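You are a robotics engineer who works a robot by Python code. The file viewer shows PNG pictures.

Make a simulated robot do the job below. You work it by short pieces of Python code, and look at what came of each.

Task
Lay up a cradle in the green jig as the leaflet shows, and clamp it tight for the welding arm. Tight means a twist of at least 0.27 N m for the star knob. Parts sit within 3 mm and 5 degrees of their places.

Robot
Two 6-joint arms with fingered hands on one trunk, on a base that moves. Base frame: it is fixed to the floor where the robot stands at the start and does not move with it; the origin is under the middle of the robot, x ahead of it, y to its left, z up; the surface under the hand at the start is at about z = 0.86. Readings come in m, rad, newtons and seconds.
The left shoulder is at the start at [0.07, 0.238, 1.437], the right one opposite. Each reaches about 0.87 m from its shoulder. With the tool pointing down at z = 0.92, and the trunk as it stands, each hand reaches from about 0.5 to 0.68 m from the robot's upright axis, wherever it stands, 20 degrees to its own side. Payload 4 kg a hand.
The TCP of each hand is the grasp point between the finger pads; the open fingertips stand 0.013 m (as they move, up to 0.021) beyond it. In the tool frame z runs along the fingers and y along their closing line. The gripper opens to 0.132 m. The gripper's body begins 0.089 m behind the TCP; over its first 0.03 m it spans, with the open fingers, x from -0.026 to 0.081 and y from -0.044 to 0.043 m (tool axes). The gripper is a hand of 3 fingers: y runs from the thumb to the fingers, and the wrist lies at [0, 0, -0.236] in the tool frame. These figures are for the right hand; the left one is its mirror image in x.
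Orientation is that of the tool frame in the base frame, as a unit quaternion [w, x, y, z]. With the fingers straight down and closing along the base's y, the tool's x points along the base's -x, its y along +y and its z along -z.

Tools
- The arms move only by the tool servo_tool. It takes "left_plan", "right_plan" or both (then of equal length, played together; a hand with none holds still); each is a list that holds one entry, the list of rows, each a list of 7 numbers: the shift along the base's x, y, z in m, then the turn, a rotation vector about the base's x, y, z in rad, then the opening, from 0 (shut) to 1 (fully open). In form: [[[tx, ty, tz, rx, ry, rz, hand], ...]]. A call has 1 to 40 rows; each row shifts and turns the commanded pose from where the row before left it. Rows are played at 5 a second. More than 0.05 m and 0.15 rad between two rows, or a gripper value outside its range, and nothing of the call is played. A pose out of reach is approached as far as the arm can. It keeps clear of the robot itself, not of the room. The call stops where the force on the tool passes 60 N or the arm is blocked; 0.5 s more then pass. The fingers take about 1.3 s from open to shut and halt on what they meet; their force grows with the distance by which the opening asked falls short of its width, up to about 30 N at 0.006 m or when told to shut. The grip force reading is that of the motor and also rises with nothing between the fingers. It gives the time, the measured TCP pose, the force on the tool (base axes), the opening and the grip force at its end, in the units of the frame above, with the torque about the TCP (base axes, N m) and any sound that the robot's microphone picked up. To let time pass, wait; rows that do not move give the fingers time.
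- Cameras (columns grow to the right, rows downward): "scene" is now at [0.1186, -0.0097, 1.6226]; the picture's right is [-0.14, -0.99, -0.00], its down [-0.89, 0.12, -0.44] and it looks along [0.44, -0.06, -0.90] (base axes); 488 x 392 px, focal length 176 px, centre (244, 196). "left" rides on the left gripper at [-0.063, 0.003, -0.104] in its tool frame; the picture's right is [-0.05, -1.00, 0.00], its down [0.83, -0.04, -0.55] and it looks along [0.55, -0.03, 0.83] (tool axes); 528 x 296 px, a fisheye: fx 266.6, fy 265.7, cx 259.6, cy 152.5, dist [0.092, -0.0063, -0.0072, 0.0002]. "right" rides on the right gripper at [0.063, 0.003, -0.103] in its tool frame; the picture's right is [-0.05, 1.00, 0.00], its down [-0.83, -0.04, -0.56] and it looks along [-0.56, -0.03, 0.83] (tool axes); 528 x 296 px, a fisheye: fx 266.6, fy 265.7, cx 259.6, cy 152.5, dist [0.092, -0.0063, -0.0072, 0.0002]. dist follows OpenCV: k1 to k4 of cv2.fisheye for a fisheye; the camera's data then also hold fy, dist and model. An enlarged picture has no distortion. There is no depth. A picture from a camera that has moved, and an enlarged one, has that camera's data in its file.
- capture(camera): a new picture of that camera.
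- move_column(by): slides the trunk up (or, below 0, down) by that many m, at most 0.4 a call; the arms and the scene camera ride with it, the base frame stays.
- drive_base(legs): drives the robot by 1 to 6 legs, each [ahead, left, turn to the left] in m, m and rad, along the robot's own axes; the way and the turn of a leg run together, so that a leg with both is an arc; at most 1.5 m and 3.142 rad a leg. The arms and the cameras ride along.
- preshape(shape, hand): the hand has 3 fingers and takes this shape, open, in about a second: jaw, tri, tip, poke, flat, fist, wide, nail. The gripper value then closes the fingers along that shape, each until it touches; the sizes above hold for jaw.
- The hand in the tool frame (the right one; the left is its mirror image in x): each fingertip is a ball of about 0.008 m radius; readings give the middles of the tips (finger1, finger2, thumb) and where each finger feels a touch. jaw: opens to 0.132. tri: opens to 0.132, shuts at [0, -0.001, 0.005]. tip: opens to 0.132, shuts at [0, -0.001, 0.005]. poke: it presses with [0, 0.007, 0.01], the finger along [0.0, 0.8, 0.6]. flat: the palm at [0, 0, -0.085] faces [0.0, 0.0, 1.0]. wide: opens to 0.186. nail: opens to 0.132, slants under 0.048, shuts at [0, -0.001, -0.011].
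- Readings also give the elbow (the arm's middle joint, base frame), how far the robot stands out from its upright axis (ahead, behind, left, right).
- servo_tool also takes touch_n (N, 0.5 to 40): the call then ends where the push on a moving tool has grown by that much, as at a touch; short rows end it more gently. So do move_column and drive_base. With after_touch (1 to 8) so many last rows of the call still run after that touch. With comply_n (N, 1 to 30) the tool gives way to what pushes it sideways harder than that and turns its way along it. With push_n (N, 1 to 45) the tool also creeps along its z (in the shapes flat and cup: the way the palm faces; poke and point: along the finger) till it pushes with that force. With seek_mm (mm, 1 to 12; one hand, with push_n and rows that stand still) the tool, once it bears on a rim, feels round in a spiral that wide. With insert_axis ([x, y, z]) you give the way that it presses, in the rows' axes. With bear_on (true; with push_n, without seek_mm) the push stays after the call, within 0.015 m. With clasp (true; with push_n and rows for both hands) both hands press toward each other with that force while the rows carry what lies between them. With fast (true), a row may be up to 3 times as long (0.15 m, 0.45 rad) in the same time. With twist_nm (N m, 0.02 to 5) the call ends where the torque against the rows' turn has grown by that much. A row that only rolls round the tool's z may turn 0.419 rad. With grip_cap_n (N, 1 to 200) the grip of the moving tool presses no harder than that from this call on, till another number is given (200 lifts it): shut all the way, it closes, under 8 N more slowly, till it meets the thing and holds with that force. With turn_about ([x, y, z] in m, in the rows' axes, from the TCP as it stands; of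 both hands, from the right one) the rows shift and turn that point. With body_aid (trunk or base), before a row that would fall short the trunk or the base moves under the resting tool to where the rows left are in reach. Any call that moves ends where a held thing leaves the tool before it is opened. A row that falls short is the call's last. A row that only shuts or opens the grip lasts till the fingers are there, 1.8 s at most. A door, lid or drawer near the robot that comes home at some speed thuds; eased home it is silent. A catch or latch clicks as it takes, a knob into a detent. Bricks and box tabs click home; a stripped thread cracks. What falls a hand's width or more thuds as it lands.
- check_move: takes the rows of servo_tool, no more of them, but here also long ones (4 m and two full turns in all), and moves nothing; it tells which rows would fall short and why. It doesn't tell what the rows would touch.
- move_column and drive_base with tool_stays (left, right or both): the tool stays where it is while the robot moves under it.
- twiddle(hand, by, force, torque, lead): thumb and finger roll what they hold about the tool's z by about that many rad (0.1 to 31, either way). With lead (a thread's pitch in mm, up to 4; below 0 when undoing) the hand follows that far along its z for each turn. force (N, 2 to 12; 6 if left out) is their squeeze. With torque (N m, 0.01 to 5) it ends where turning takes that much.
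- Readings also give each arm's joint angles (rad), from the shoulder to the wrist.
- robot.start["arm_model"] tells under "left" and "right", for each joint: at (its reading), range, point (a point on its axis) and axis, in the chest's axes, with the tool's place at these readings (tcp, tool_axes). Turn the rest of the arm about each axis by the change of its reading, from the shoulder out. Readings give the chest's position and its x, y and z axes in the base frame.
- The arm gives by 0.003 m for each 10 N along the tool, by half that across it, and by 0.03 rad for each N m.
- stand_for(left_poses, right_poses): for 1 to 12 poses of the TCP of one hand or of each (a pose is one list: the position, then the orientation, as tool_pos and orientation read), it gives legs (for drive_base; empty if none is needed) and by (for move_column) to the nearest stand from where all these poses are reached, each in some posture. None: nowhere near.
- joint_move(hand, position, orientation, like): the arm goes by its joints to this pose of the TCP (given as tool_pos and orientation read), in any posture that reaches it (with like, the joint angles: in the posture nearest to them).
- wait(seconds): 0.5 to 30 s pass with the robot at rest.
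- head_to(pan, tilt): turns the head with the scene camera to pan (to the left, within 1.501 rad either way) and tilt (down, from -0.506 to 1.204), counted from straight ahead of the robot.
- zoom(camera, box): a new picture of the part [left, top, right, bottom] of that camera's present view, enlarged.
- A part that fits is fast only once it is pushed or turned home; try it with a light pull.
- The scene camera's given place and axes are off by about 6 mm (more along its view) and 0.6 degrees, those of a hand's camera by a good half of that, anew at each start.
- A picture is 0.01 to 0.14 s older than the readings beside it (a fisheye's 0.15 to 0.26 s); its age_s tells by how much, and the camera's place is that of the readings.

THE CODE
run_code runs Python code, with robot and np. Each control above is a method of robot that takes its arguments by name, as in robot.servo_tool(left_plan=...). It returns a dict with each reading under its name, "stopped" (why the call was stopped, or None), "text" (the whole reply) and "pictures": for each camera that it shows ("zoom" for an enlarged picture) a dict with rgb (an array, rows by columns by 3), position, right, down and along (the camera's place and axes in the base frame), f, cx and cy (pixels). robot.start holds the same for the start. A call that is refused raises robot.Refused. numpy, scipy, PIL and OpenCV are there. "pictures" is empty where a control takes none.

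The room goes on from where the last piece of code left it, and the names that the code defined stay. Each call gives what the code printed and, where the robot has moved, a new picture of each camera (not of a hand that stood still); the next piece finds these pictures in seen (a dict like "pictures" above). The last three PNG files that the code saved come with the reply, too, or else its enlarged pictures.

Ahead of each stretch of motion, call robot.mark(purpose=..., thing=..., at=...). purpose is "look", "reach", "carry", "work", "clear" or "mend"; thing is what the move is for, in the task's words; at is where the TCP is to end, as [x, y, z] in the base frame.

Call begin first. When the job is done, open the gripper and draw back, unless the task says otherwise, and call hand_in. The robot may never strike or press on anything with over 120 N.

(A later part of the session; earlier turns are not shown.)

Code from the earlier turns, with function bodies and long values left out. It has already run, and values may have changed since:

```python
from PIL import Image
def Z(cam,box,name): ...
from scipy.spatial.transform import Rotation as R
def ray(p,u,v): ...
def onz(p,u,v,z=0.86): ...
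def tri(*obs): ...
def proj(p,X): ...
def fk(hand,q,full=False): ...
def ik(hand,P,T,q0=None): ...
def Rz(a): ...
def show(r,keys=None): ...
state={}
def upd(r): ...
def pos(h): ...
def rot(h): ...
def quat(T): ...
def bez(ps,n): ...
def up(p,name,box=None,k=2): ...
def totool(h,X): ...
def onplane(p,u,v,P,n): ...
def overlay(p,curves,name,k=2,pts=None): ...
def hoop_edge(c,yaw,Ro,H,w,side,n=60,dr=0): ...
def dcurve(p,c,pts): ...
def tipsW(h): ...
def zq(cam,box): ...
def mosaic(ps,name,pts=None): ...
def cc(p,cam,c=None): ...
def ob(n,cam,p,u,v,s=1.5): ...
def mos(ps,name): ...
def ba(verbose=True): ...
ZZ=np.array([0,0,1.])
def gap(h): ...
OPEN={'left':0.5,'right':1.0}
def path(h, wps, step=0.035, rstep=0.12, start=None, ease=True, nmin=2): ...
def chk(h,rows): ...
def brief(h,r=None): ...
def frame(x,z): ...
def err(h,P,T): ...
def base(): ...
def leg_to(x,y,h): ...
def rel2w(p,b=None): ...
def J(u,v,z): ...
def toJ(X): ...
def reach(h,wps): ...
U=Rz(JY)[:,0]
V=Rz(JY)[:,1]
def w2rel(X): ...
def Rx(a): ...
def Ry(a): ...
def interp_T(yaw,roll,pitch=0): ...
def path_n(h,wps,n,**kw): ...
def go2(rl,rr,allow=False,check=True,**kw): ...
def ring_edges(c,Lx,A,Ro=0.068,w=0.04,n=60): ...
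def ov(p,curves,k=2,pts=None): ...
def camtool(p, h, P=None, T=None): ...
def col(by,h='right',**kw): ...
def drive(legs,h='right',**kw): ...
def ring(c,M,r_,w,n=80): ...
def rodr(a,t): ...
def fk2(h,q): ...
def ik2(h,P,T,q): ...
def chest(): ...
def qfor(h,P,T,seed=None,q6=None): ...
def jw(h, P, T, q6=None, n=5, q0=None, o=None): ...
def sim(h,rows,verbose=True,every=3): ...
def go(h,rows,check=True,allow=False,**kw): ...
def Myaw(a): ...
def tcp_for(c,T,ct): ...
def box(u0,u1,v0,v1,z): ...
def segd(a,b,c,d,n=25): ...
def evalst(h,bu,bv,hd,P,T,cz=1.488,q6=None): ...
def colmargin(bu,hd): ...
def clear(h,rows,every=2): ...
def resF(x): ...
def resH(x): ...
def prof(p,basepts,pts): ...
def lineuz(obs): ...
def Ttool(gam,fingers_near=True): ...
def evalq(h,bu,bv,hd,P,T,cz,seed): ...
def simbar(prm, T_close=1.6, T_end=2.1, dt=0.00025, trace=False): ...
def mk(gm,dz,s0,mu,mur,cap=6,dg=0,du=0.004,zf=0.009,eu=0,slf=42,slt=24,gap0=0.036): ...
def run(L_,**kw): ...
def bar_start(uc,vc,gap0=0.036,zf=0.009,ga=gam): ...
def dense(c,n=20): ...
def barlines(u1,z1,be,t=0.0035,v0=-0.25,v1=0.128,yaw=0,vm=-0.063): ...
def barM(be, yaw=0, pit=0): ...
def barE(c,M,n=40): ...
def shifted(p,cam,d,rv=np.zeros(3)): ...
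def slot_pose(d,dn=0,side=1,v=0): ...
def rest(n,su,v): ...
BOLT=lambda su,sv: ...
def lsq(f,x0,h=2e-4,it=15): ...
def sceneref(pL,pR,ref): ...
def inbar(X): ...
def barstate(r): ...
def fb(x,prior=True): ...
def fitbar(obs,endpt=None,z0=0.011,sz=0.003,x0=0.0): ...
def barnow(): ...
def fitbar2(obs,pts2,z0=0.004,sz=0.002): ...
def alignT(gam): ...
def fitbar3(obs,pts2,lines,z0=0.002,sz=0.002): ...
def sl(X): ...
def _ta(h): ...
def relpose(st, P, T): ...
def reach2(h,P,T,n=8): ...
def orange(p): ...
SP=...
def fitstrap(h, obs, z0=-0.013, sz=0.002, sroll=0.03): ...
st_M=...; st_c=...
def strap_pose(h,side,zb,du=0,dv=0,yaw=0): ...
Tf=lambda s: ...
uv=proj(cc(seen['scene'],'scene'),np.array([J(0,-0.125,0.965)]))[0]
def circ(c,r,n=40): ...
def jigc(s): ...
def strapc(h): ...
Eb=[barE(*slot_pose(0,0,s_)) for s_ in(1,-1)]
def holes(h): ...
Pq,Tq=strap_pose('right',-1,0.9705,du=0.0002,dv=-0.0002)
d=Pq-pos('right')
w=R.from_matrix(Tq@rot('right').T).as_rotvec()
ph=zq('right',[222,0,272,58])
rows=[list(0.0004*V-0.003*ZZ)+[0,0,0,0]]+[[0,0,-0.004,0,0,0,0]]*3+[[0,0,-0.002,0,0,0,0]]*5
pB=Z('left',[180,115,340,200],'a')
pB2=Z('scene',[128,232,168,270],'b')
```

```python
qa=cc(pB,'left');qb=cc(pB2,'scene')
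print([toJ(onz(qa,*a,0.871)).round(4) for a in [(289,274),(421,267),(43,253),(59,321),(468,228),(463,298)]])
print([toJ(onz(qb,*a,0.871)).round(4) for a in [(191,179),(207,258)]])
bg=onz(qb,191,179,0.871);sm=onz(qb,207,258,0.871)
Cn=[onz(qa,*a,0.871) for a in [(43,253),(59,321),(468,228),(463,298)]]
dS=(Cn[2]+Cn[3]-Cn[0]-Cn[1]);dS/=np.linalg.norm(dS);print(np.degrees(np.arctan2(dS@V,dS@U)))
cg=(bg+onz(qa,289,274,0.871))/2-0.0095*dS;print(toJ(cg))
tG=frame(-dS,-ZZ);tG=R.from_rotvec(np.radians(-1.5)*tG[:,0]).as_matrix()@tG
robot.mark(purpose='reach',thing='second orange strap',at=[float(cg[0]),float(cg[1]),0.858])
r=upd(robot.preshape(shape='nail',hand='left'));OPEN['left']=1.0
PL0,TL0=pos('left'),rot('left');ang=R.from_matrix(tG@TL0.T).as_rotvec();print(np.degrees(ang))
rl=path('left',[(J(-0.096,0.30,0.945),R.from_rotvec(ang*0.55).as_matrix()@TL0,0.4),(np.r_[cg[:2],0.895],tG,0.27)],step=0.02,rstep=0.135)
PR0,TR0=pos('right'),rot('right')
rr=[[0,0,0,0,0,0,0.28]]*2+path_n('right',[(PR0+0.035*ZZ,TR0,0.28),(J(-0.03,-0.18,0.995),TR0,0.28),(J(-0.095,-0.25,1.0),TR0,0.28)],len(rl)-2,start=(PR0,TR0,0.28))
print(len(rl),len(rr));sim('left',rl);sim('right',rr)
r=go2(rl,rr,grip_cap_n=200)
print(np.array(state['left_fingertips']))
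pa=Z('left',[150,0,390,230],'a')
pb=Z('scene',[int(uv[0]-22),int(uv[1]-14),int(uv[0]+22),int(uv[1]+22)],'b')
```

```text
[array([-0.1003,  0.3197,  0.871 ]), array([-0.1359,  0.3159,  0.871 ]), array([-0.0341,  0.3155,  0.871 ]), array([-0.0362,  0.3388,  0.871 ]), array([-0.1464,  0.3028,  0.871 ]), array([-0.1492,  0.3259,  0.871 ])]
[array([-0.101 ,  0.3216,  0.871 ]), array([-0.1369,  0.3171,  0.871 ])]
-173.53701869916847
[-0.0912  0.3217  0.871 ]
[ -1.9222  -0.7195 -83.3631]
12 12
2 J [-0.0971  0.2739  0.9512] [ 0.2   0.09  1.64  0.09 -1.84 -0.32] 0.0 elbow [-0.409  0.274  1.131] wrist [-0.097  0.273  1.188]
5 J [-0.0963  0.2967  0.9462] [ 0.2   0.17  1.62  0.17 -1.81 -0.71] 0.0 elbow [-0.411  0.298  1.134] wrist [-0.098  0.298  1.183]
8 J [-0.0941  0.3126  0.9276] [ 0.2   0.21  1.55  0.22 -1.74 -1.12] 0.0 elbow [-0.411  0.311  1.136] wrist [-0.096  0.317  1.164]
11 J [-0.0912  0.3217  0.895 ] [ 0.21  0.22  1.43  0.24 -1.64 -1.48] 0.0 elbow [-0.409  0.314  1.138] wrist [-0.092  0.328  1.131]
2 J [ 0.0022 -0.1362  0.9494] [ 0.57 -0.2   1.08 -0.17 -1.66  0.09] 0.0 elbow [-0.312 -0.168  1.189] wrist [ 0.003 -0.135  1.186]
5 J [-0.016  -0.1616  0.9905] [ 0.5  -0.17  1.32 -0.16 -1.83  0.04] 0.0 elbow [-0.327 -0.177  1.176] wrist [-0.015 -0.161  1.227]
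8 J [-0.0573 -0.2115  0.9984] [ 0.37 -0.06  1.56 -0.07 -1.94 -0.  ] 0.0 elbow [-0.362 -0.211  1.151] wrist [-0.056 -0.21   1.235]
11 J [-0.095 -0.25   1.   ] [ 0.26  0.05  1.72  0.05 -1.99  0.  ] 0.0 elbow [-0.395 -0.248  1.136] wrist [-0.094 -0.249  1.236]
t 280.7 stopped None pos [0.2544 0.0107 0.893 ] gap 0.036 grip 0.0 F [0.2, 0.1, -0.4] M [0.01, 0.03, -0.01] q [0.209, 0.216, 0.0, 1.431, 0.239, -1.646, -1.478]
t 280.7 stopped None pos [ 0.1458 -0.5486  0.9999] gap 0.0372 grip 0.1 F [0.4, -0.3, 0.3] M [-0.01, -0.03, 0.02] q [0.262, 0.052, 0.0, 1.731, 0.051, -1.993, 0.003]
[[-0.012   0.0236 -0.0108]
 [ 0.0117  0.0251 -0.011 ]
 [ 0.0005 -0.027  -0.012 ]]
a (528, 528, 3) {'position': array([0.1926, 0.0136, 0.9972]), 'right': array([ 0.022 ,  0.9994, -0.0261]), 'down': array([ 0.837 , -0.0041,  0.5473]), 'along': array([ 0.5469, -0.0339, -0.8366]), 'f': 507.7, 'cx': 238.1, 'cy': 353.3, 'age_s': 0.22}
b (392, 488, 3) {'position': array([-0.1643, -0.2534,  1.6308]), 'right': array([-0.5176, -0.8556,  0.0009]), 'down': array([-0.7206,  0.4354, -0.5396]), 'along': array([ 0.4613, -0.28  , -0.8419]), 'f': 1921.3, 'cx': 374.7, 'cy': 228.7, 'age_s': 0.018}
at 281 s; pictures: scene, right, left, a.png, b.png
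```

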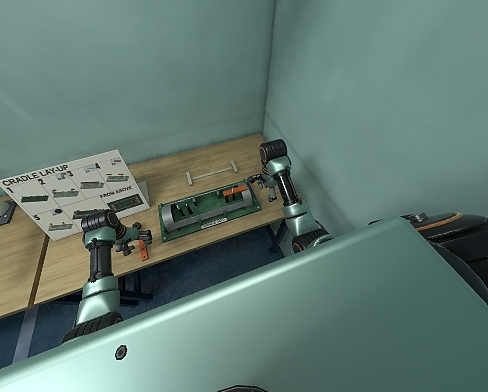

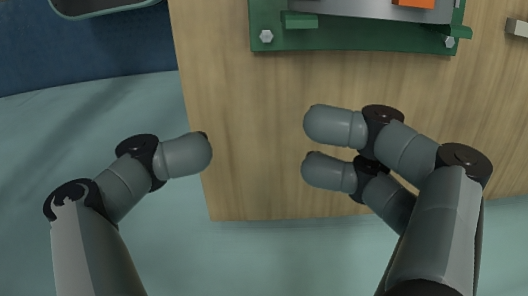

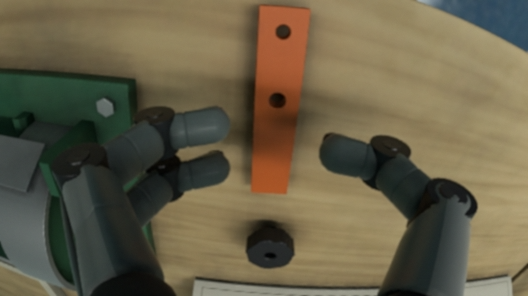

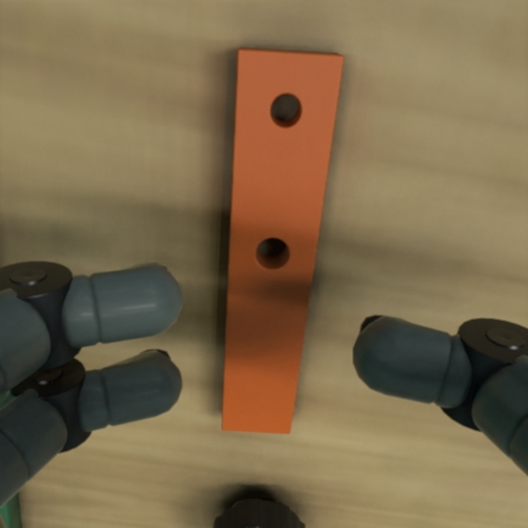

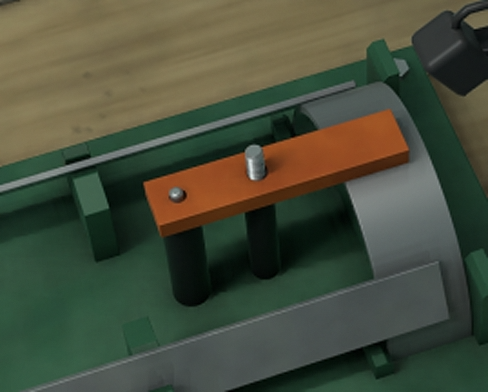

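```python
qa=cc(pa,'left')
print(proj(qa,tipsW('left')).round(0))
Cn=[onz(qa,*a,0.871) for a in [(239,47),(345,55),(222,431),(290,433),(286,109),(272.5,252.5)]]
print([toJ(a).round(4) for a in Cn])
e1=(Cn[0]+Cn[1])/2;e0=(Cn[2]+Cn[3])/2;dS=(e1-e0)/np.linalg.norm(e1-e0);print(np.linalg.norm(e1-e0),np.degrees(np.arctan2(dS@V,dS@U)),(Cn[5]-e0)@dS,(Cn[4]-e0)@dS)
cg=(e0+e1)/2-0.0008*dS;print(toJ(cg),toJ(pos('left')))
tG=frame(-dS,-ZZ);tG=R.from_rotvec(np.radians(-1.5)*tG[:,0]).as_matrix()@tG
Pg=np.r_[cg[:2],0.864]+0.001*tG[:,1]
rows=path('left',[(Pg,tG,0.27)],step=0.014)
r=go('left',rows)
r=go('left',[[0,0,-0.002,0,0,0,0.27]]*6,touch_n=3,allow=True)
print(toJ(pos('left')),np.array(state['left_fingertips']),[toJ(x).round(4) for x in tipsW('left')])
dv=np.r_[cg[:2],0]-np.r_[pos('left')[:2],0];print(dv@dS,dv@tG[:,1])
pa=Z('left',[160,0,360,200],'a')
```

```text
[[164. 293.]
 [161. 382.]
 [387. 354.]]
[array([-0.1476,  0.3038,  0.871 ]), array([-0.1499,  0.3273,  0.871 ]), array([-0.0352,  0.3163,  0.871 ]), array([-0.0386,  0.3393,  0.871 ]), array([-0.1371,  0.3167,  0.871 ]), array([-0.1018,  0.3206,  0.871 ])]
0.11255683217081368 -173.74954490841588 0.06528608662121041 0.10086996031931703
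[-0.092   0.3218  0.871 ] [-0.0928  0.3204  0.893 ]
t 281.8 stopped None pos [0.2543 0.0125 0.865 ] gap 0.0348 grip 0.1 F [0.2, -0.2, 0.4] M [-0.02, -0.01, -0.02] q [0.209, 0.208, 0.0, 1.342, 0.234, -1.553, -1.504]
t 283.6 stopped stopped in row 6 (left hand): the force on the tool changed by as much as was asked; the commanded pose now lies on the row's line, as far along as the tool got pos [0.2564 0.011  0.8584] gap 0.0356 grip 0.0 F [0.7, 0.3, 1.9] M [0.03, -0.03, -0.01] q [0.216, 0.201, 0.0, 1.311, 0.225, -1.527, -1.51]
   left_touch [None, None, [-0.0002, -0.0278, -0.0026]]
   stopped in row 6 (left hand) the force on the tool changed by as much as was asked; the commanded pose now lies on the row's line, as far along as the tool got
[-0.0909  0.321   0.8584] [[-0.0129  0.0243 -0.011 ]
 [ 0.0122  0.0261 -0.0114]
 [ 0.0005 -0.027  -0.012 ]] [array([-0.1012,  0.2959,  0.8701]), array([-0.076 ,  0.2967,  0.8706]), array([-0.0933,  0.3483,  0.8696])]
0.0010660837121538348 -0.0008392879739553804
a (528, 528, 3) {'position': array([0.1936, 0.0159, 0.9629]), 'right': array([ 0.0292,  0.9991, -0.0294]), 'down': array([ 0.8319, -0.008 ,  0.5549]), 'along': array([ 0.5543, -0.0406, -0.8314]), 'f': 621.5, 'cx': 262.7, 'cy': 407.8, 'age_s': 0.204}
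at 284 s; pictures: scene, left, a.png
```

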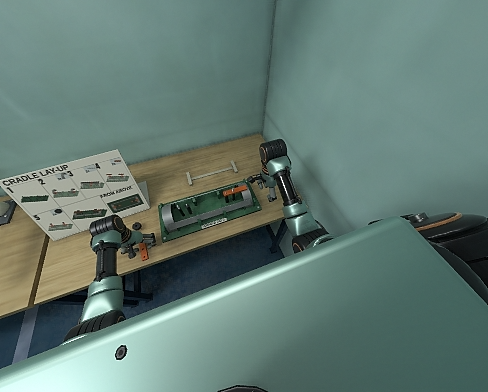

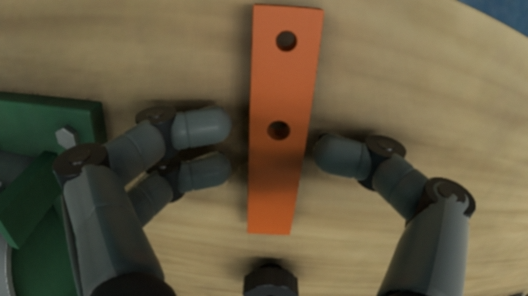

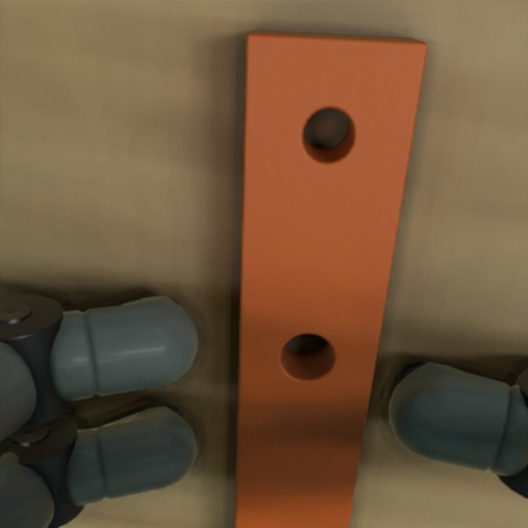

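```python
T0=rot('left');w=np.radians(0.8)*T0[:,0];dx=0.001*dS-0.0008*T0[:,1];dx[2]=0
r=go('left',[list(dx/2)+list(w/2)+[0.27]]*2+[[0,0,0,0,0,0,0]]*4,grip_cap_n=10,push_n=4,allow=True)
print(toJ(pos('left')),np.array(state['left_fingertips']),[toJ(x).round(4) for x in tipsW('left')])
pa1=zq('left',[160,0,360,200])
robot.mark(purpose='carry',thing='second orange strap',at=[float(a) for a in J(0,0.136,0.937)])
r=go('left',[[0,0,0,0,0,0,0],[0,0,0.005,0,0,0,0],[0,0,0.007,0,0,0,0],[0,0,0.005,0,0,0,0]],grip_cap_n=18)
print(toJ(pos('left')),np.array(state['left_fingertips']))
pa5=zq('left',[160,0,360,200]);mos([pa1,pa5],'a')
pa4=Z('left',[210,20,330,250],'b')
```

```text
t 285.5 stopped None pos [0.2545 0.0113 0.8563] gap 0.0205 grip 10.3 F [0.9, 0.1, 3.8] M [-0.01, -0.02, 0.0] q [0.208, 0.192, 0.0, 1.319, 0.201, -1.522, -1.506]
   left_mean force [-0.06, -0.11, 3.22]
   left_touch [[-0.0121, 0.0129, -0.009], [0.0115, 0.0111, -0.0101], [0.0002, -0.015, -0.0115]]
   right_mean force [-0.12, 0.05, 0.1]
[-0.0928  0.321   0.8563] [[-0.012   0.0162 -0.0108]
 [ 0.0124  0.016  -0.0106]
 [ 0.0006 -0.0202 -0.0127]] [array([-0.1031,  0.3037,  0.8672]), array([-0.0788,  0.3065,  0.8672]), array([-0.0945,  0.3413,  0.8687])]
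t 286.7 stopped None pos [0.2548 0.0123 0.8738] gap 0.0177 grip 18.0 F [0.6, -1.0, -1.5] M [0.01, 0.0, 0.0] q [0.201, 0.201, 0.0, 1.381, 0.209, -1.574, -1.496]
   left_touch [[-0.0121, 0.01, -0.0109], [0.0116, 0.0101, -0.0114], [-0.0004, -0.0137, -0.0122]]
[-0.0927  0.322   0.8738] [[-0.012   0.0162 -0.0108]
 [ 0.0124  0.016  -0.0106]
 [ 0.0002 -0.0193 -0.0123]]
b (528, 528, 3) {'position': array([0.1913, 0.0139, 0.9759]), 'right': array([ 0.0289,  0.9995, -0.0136]), 'down': array([ 0.8279, -0.0163,  0.5607]), 'along': array([ 0.5603, -0.0274, -0.8278]), 'f': 569.4, 'cx': 239.1, 'cy': 307.9, 'age_s': 0.224}
at 287 s; pictures: scene, left, a.png, b.png
```

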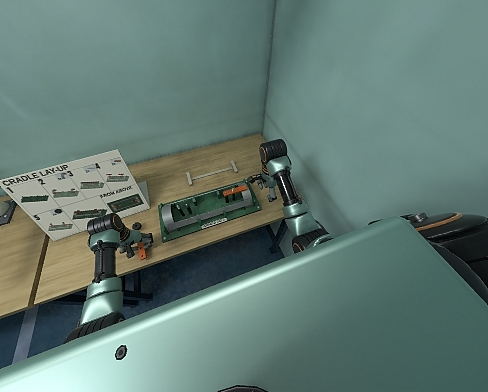

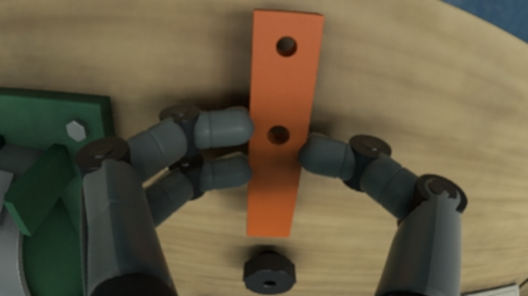

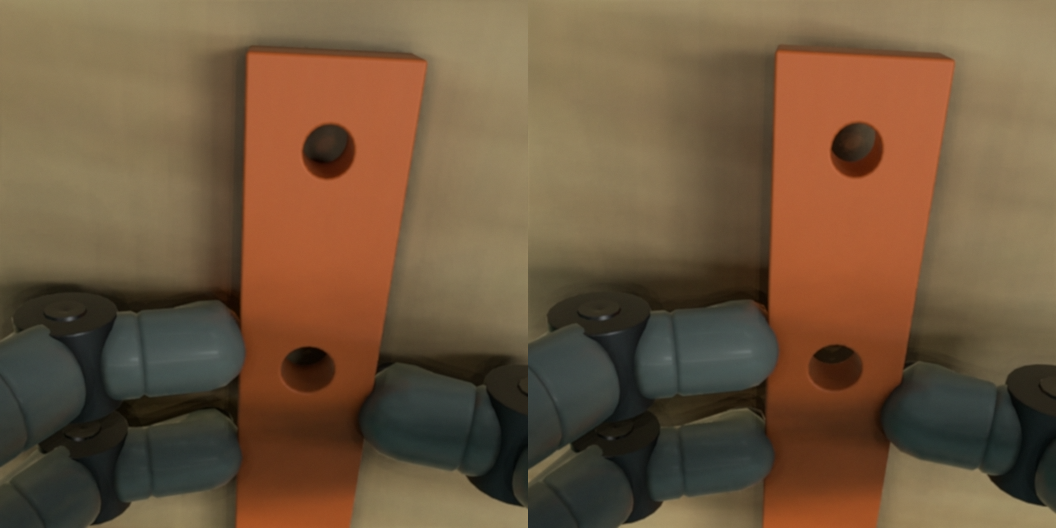

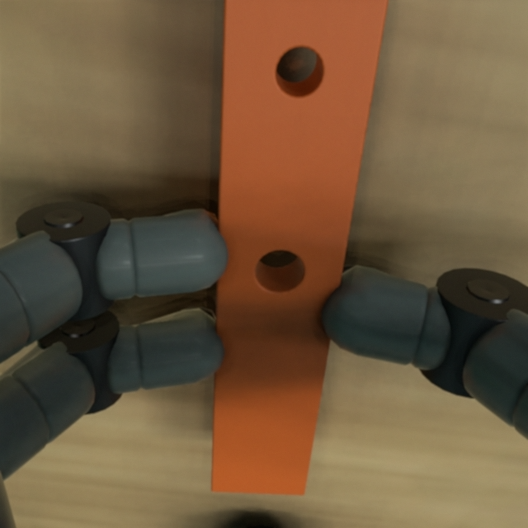

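```python
st_c,st_M=fitstrap('left',[(pa5,'hL',(249,53)),(pa5,'hR',(426,61)),(pa5,'small',(329,149.5)),(pa5,'big',(307.5,367.5)),(pa4,'pL',(212,491)),(pa4,'pR',(304,494))])
print((rot('left')@st_M).round(3))
Pq,Tq=strap_pose('left',1,0.974);print(toJ(Pq),Tq.round(3))
P0=pos('left');T0=rot('left');ang=R.from_matrix(Tq@T0.T).as_rotvec();print(np.degrees(ang))
Tf=lambda s:R.from_rotvec(ang*s).as_matrix()@T0
rows=path('left',[(J(-0.085,0.31,0.93),Tf(0.1),0),(J(-0.05,0.26,0.976),Tf(0.42),0),(J(-0.015,0.185,0.982),Tf(0.82),0),(Pq,Tq,0)],step=0.026,rstep=0.13)
print(len(rows));sim('left',rows,every=2)
r=go('left',rows)
print(holes('left'))
pa5=zq('left',[160,0,360,200]);overlay(cc(pa5,'left'),jigc(1)+strapc('left')[:3]+[E_[k][-26:-2] for E_ in Eb for k in('E2t','E2b')],'a')
uv=proj(cc(seen['scene'],'scene'),np.array([J(0,0.125,0.965)]))[0]
pb=zq('scene',[int(uv[0]-22),int(uv[1]-18),int(uv[0]+22),int(uv[1]+18)]);overlay(cc(pb,'scene'),jigc(1)+strapc('left'),'b')
ph=zq('left',[258,0,312,66]);overlay(cc(ph,'left'),jigc(1)+strapc('left')[:2],'c')
```

```text
big hole tool [-0.0073 -0.0001 -0.011 ] rot [-0.1  0.1 -0.1] [ 0.2 -1.2  0.   0.  -0.4  1.8 -0.  -0.8 -0.1  0.2  0.4 -0.   1.  -0. ]
[[-0.997 -0.081 -0.009]
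 [ 0.081 -0.997  0.016]
 [-0.011  0.015  1.   ]]
[0.0001 0.1347 0.973 ] [[ 0.189  0.982 -0.002]
 [ 0.982 -0.189 -0.002]
 [-0.002 -0.001 -1.   ]]
[ 0.3387  1.0902 83.7825]
14
1 J [-0.0887  0.3156  0.9132] [ 0.21  0.2   1.49  0.21 -1.69 -1.38] 0.0 elbow [-0.408  0.309  1.137] wrist [-0.091  0.318  1.15 ]
3 J [-0.0766  0.2984  0.9489] [ 0.26  0.16  1.54  0.17 -1.8  -1.17] 0.0 elbow [-0.392  0.296  1.14 ] wrist [-0.079  0.301  1.185]
5 J [-0.0557  0.2693  0.9731] [ 0.34  0.07  1.52  0.08 -1.86 -0.92] 0.0 elbow [-0.368  0.269  1.147] wrist [-0.058  0.271  1.209]
7 J [-0.0392  0.2402  0.9789] [ 0.4  -0.01  1.46 -0.   -1.85 -0.67] 0.0 elbow [-0.352  0.244  1.154] wrist [-0.041  0.241  1.215]
9 J [-0.0244  0.2093  0.9815] [ 0.45 -0.08  1.38 -0.07 -1.83 -0.41] 0.0 elbow [-0.337  0.219  1.164] wrist [-0.025  0.21   1.218]
11 J [-0.0105  0.1713  0.9808] [ 0.51 -0.16  1.28 -0.14 -1.79 -0.13] 0.0 elbow [-0.324  0.193  1.176] wrist [-0.011  0.172  1.217]
13 J [0.0001 0.1347 0.973 ] [ 0.56 -0.23  1.16 -0.19 -1.73  0.1 ] 0.0 elbow [-0.314  0.172  1.189] wrist [0.    0.135 1.209]
t 289.9 stopped None pos [ 0.3103 -0.1902  0.9696] gap 0.0177 grip 18.0 F [-0.8, -0.5, -2.3] M [0.02, 0.01, 0.04] q [0.546, -0.229, 0.0, 1.182, -0.192, -1.731, 0.096]
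   left_touch [[-0.0112, 0.0105, -0.0109], [0.0122, 0.0099, -0.0101], [0.0001, -0.0141, -0.0119]]
(array([-0.0001,  0.1264,  0.9706]), array([0.0001, 0.0902, 0.9707]), np.float64(0.20322630518450274))
at 290 s; pictures: scene, left, a.png, b.png, c.png
```

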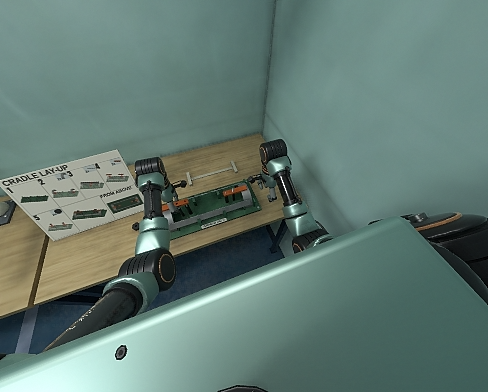

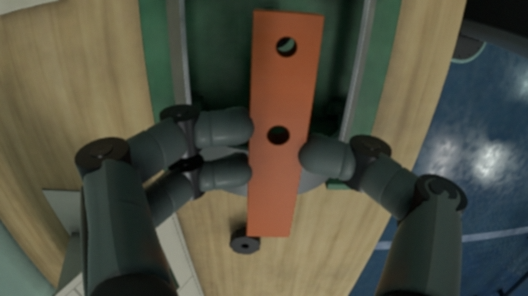

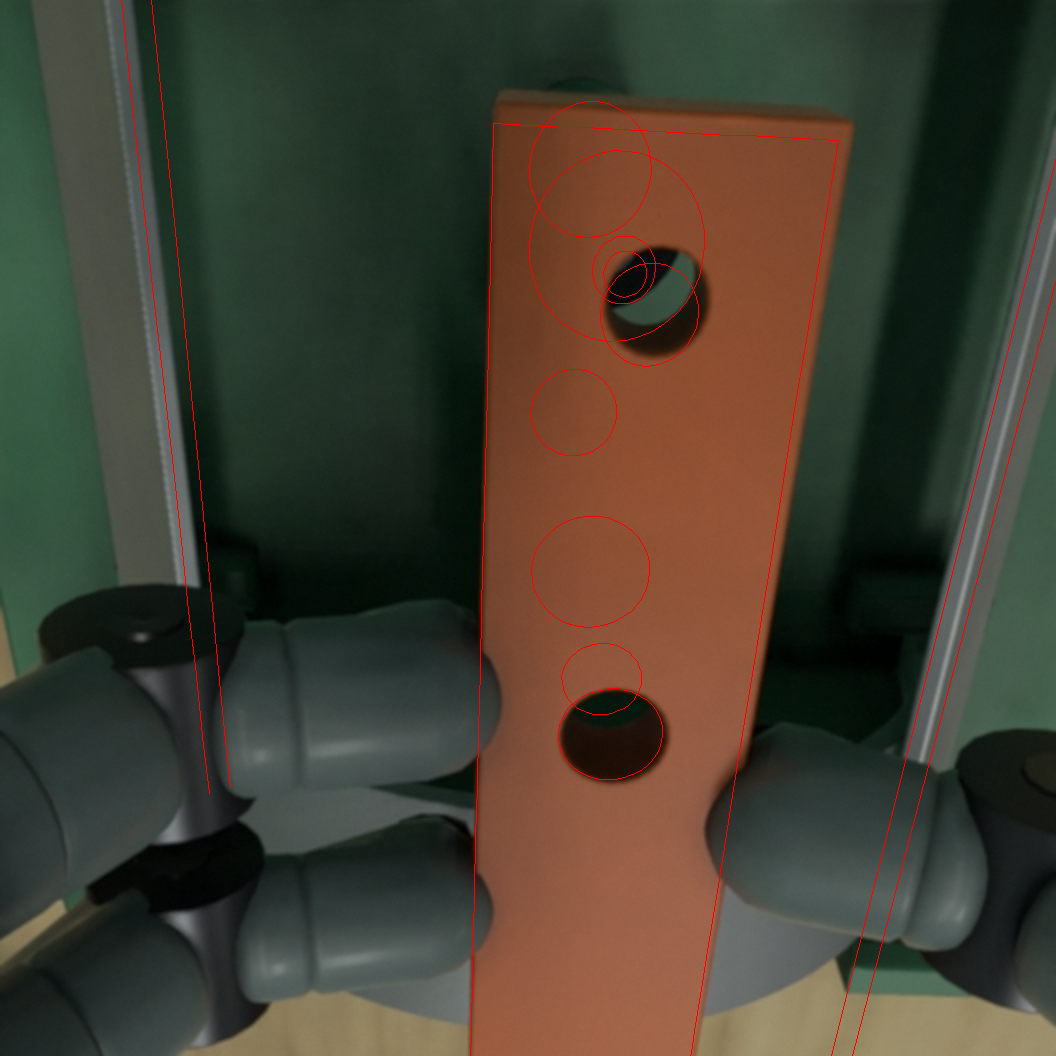

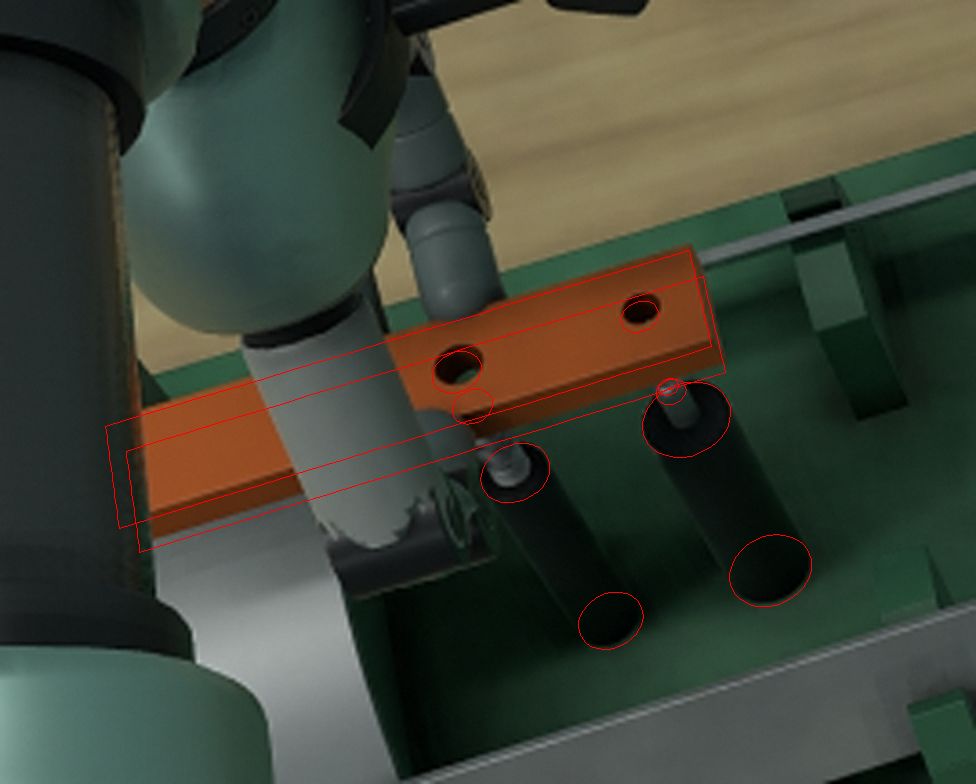

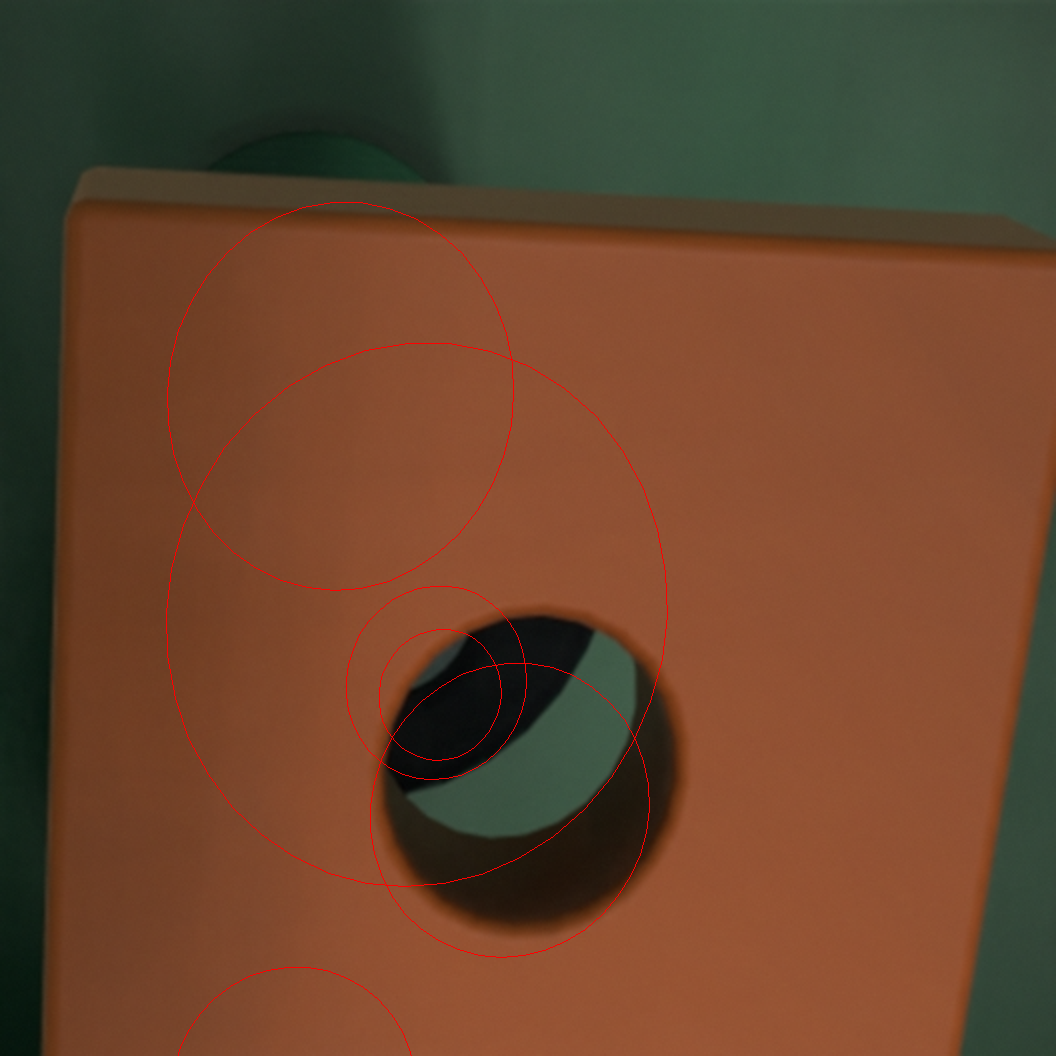

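```python
qa=cc(pa5,'left');qh=cc(ph,'left')
# strap pose in this very picture
st_c2,st_M2=fitstrap('left',[(pa5,'hL',(249,53)),(pa5,'hR',(426,61)),(pa5,'small',(329,149.5)),(pa5,'big',(307.5,367.5)),(ph,'small',(266.5,385))],sz=0.005)
def f(x):
    o=x[0]*U+x[1]*V+x[2]*ZZ
    r1=dcurve(qh,circ(J(0,0.092,0.9405)+o,0.009,80),np.array([(597,632),(560,690),(500,750),(405,795)])/2)/2
    r2=dcurve(qh,circ(J(0,0.092,0.950)+o,0.003,80),np.array([(468,635),(445,665),(410,692)])/2)/2
    r3=dcurve(qh,circ(J(0,0.092,0.8725)+o,0.009,80),np.array([(310,131),(212,168),(425,180)])/2)/3
    Ef,En=Eb
    r4=dcurve(qa,Ef['E2b'][-26:-2]+o,np.array([(133,0),(200,585)])/2)/2
    r5=dcurve(qa,En['E2b'][-26:-2]+o,np.array([(1048,165),(908,755)])/2)/2
    return np.r_[r1,r2,r3,r4,r5,x[2]/0.002]
x,res=lsq(f,[0,0,0]);print('jig offset as seen',x,res.round(1))
c=pos('left')+rot('left')@st_c2;M=rot('left')@st_M2
print('big',toJ(c-0.01*M[:,2])-x,'small',toJ(c+M@np.array(SP['small'])-0.01*M[:,2])-x)
# scene check
qb=cc(pb,'scene');print([toJ(onz(qb,a/2,b/2,z_)).round(4) for z_ in (0.9806,0.9836) for a,b in [(459,364),(641,307)]])
```

```text
big hole tool [-0.0086 -0.0004 -0.0131] rot [0.4 1.4 0. ] [ 0.9 -1.6 -0.7 -0.5 -0.2  0.9  0.7 -0.3 -0.2  0.6 -0.   0.2]
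jig offset as seen [ 0.0019 -0.0028  0.0006] [ 1.8  2.9  3.1  2.2 -1.9 -2.3 -4.2 -0.8 -0.4 -0.3  0.1  1.2  1.9  2.9  0.3]
big [-0.0023  0.1281  0.9721] small [-0.0022  0.0919  0.9714]
[array([0.0016, 0.1257, 0.9806]), array([0.0023, 0.0896, 0.9806]), array([-0.0005,  0.125 ,  0.9836]), array([0.0002, 0.0892, 0.9836])]
at 290 s; pictures: none, as the robot has not moved
```

```python
d=0.0018*U+0.0002*V-0.001*ZZ
rows=[list(d/2)+[0,0,0,0]]*2+[[0,0,-0.002,0,0,0,0]]*5
r=go('left',rows,touch_n=4,allow=True)
print(holes('left'))
pa5=zq('left',[160,0,360,200]);Image.fromarray(pa5['rgb']).save('a.png')
ph=zq('left',[258,0,312,66]);overlay(cc(ph,'left'),jigc(1)+strapc('left')[:2],'c')
```

```text
t 292.0 stopped stopped in row 7 (left hand): the force on the tool changed by as much as was asked; the commanded pose now lies on the row's line, as far along as the tool got pos [ 0.313  -0.192   0.9627] gap 0.0176 grip 18.8 F [0.2, 0.0, -0.6] M [-0.02, -0.01, 0.01] q [0.555, -0.223, 0.0, 1.145, -0.185, -1.702, 0.099]
   left_touch [[-0.0128, 0.0098, -0.0109], [0.0115, 0.0095, -0.0102], [0.0008, -0.0136, -0.0116]]
   stopped in row 7 (left hand) the force on the tool changed by as much as was asked; the commanded pose now lies on the row's line, as far along as the tool got
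(array([0.0029, 0.1251, 0.9637]), array([0.0029, 0.0889, 0.9639]), np.float64(0.04148719293104716))
at 292 s; pictures: scene, left, a.png, c.png
```

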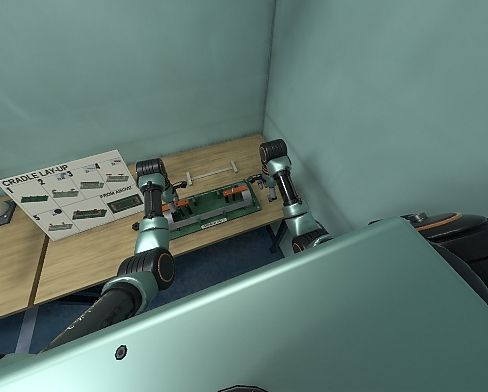

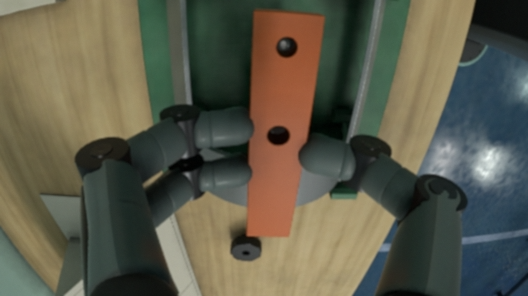

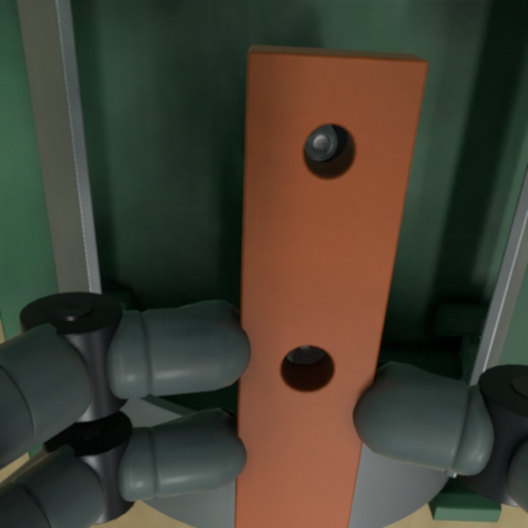

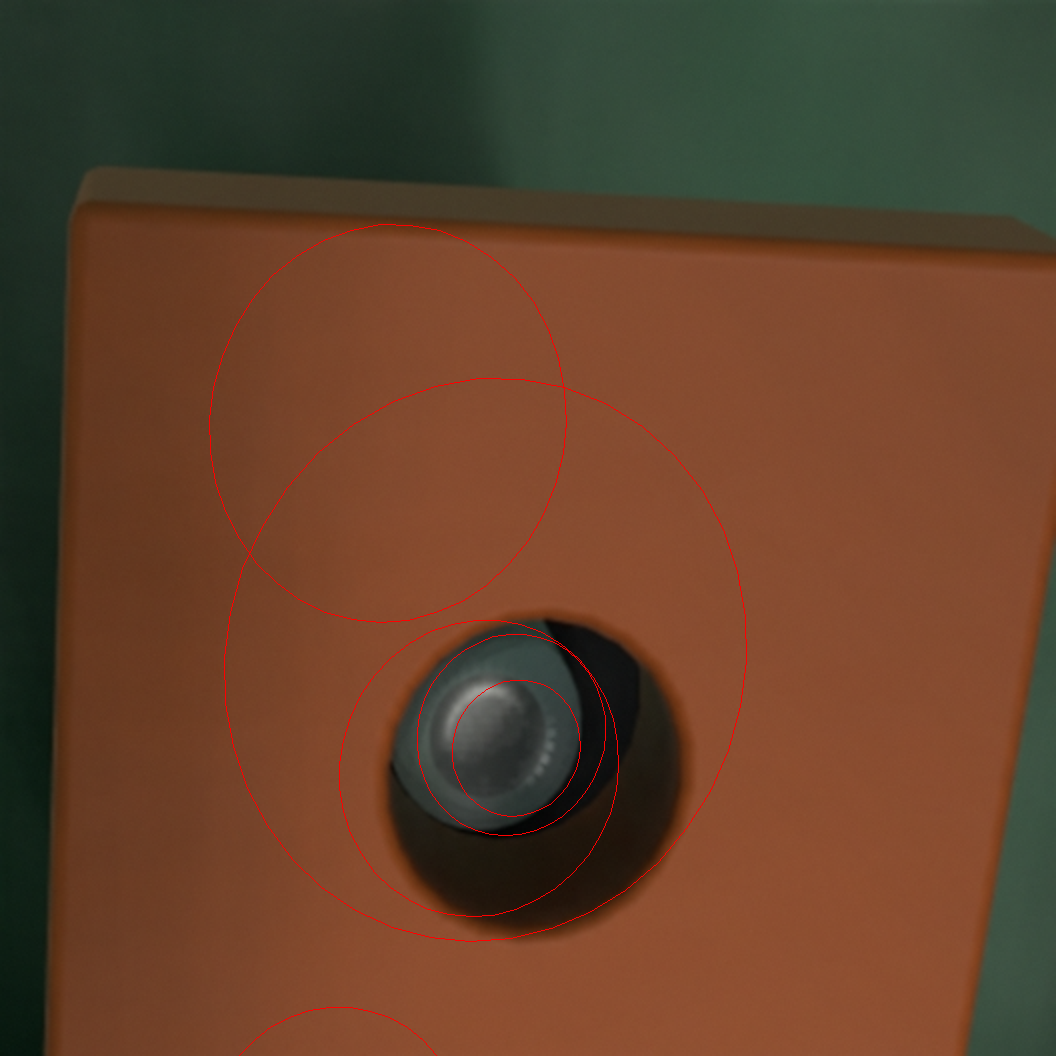

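```python
qh=cc(ph,'left')
zt=holes('left')[0][2]+0.010+0.002
hs=toJ(onz(qh,537/2,775/2,zt));pn=toJ(onz(qh,485/2,728/2,zt-0.010-0.0135));print(hs,pn,pn-hs)
rows=[list(0.0008*V+0.0008*ZZ)+[0,0,0,0],list(0.0013*V)+[0,0,0,0],list(-0.001*ZZ)+[0,0,0,0]]+[[0,0,-0.002,0,0,0,0]]*4
r=go('left',rows,touch_n=4,allow=True)
print(holes('left'))
pa5=zq('left',[160,0,360,200]);Image.fromarray(pa5['rgb']).save('a.png')
ph=zq('left',[258,0,312,66]);overlay(cc(ph,'left'),jigc(1)+strapc('left')[:2],'c')
```

```text
[0.0015 0.0887 0.9757] [0.0009 0.0918 0.9522] [-0.0007  0.0031 -0.0235]
t 293.5 stopped stopped in row 5 (left hand): the force on the tool changed by as much as was asked; the commanded pose now lies on the row's line, as far along as the tool got pos [ 0.3143 -0.1898  0.9641] gap 0.0176 grip 17.6 F [0.1, 0.0, -1.8] M [-0.05, 0.03, 0.01] q [0.553, -0.22, 0.0, 1.15, -0.183, -1.705, 0.098]
   left_touch [[-0.0123, 0.0105, -0.0108], [0.0122, 0.0102, -0.0116], [-0.0004, -0.0136, -0.0126]]
   stopped in row 5 (left hand) the force on the tool changed by as much as was asked; the commanded pose now lies on the row's line, as far along as the tool got
(array([0.0038, 0.1275, 0.9651]), array([0.0038, 0.0913, 0.9653]), np.float64(0.04181695663685572))
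at 294 s; pictures: scene, a.png, c.png
```

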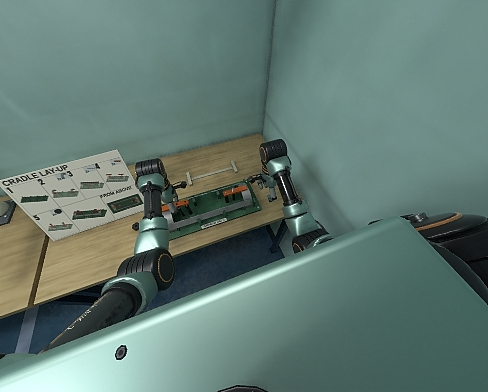

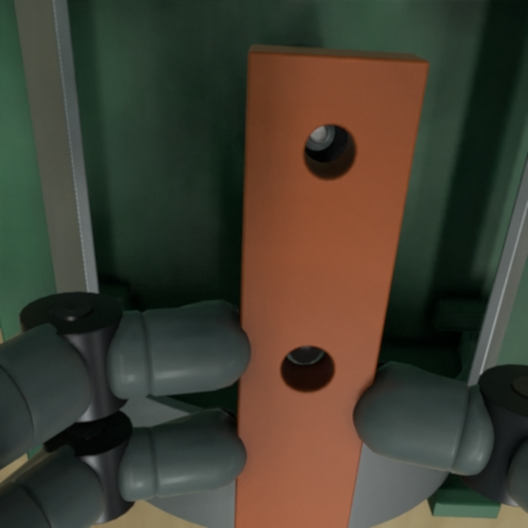

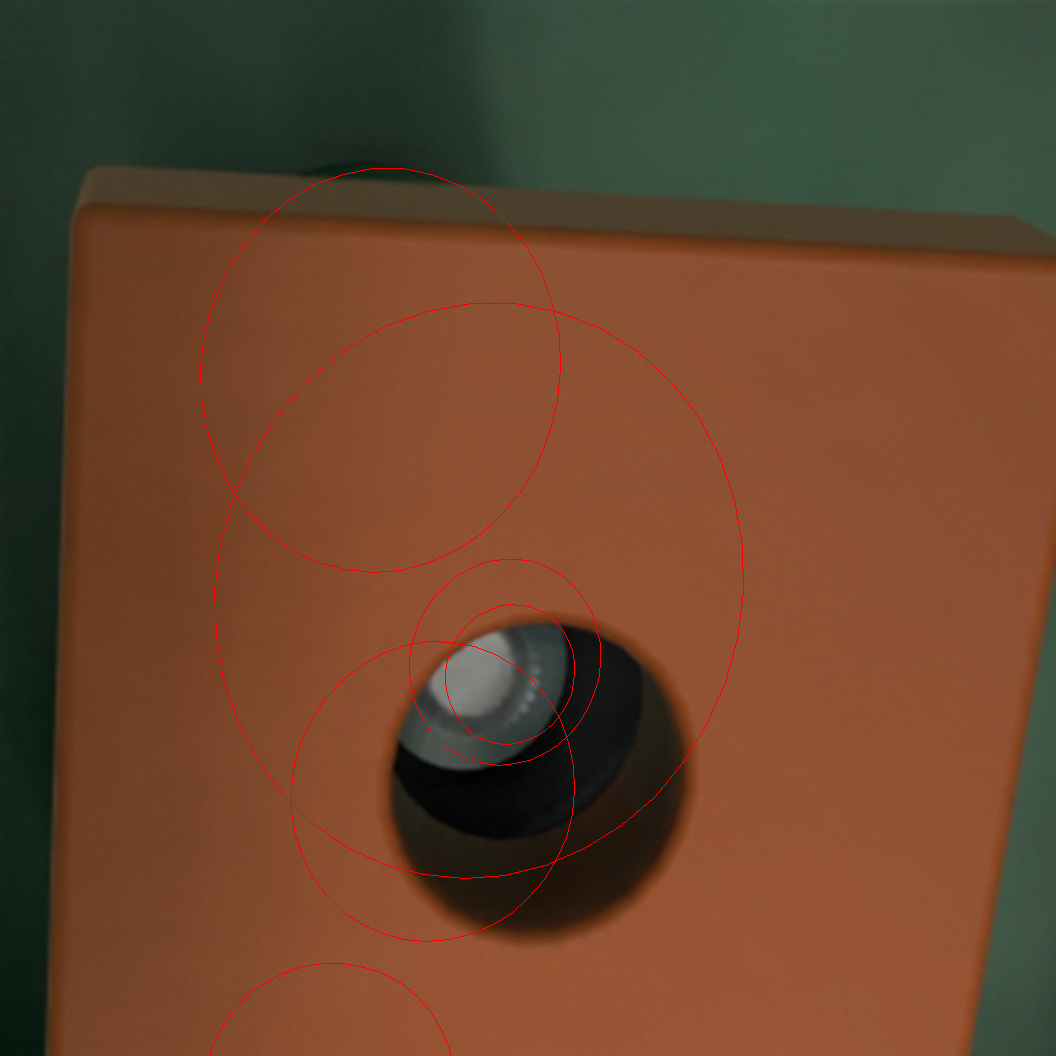

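```python
qh=cc(ph,'left')
hs=toJ(onz(qh,540/2,778/2,zt));pn=toJ(onz(qh,473/2,670/2,zt-0.010-0.0135));print(pn-hs)
pg_=zq('left',[256,112,300,156])
a=pg_['rgb'].astype(float);Image.fromarray(np.clip((a/255)**0.55*255,0,255).astype('uint8')).resize((1056,1056),Image.BICUBIC).save('a.png')
```

```text
[-0.0001  0.0014 -0.0235]
at 294 s; pictures: a.png
```

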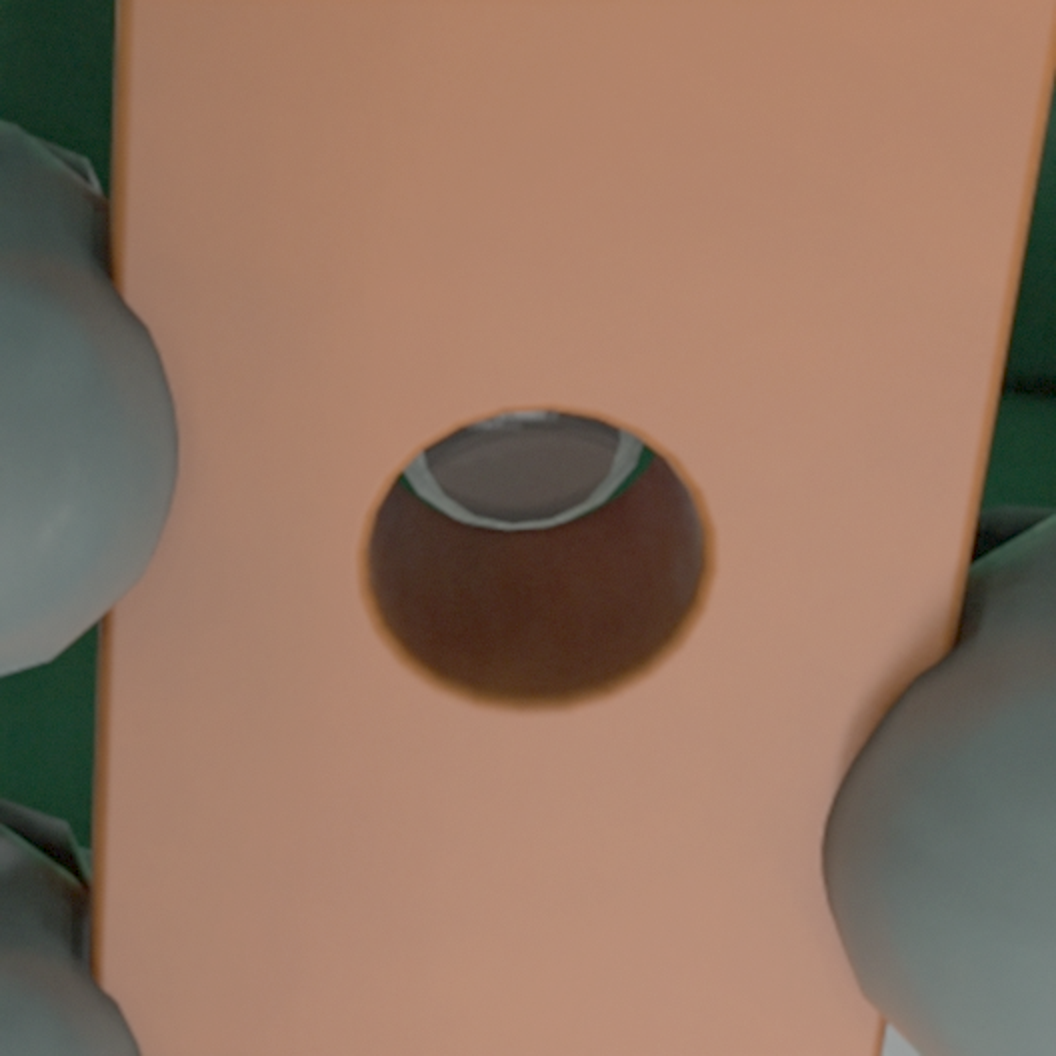

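```python
rows=[list(0.0008*V+0.0005*ZZ)+[0,0,0,0],list(0.0007*V)+[0,0,0,0],list(-0.001*ZZ)+[0,0,0,0]]+[[0,0,-0.002,0,0,0,0]]*2+[[0,0,-0.004,0,0,0,0]]*4+[[0,0,-0.002,0,0,0,0]]*4
r=go('left',rows,touch_n=5,allow=True)
print(holes('left'))
pa5=zq('left',[160,0,360,200]);Image.fromarray(pa5['rgb']).save('a.png')
pb=Z('scene',[int(uv[0]-22),int(uv[1]-14),int(uv[0]+22),int(uv[1]+22)],'b')
```

```text
t 297.1 stopped stopped in row 13 (left hand): the force on the tool changed by as much as was asked; the commanded pose now lies on the row's line, as far along as the tool got pos [ 0.3134 -0.1877  0.9371] gap 0.0176 grip 18.3 F [-0.8, 0.2, 0.1] M [-0.01, -0.03, -0.01] q [0.553, -0.206, 0.0, 1.065, -0.169, -1.621, 0.106]
   left_touch [[-0.0111, 0.0097, -0.0109], [0.0119, 0.0093, -0.0118], [-0.0001, -0.0138, -0.0119]]
   stopped in row 13 (left hand) the force on the tool changed by as much as was asked; the commanded pose now lies on the row's line, as far along as the tool got
(array([0.0025, 0.1294, 0.9381]), array([0.0025, 0.0932, 0.9383]), np.float64(0.04148719293104716))
b (392, 488, 3) {'position': array([-0.1643, -0.2542,  1.6307]), 'right': array([-0.5177, -0.8556,  0.0005]), 'down': array([-0.7206,  0.4357, -0.5394]), 'along': array([ 0.4613, -0.2796, -0.8421]), 'f': 1921.3, 'cx': 962.7, 'cy': 54.4, 'age_s': 0.029}
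at 297 s; pictures: scene, left, a.png, b.png
```

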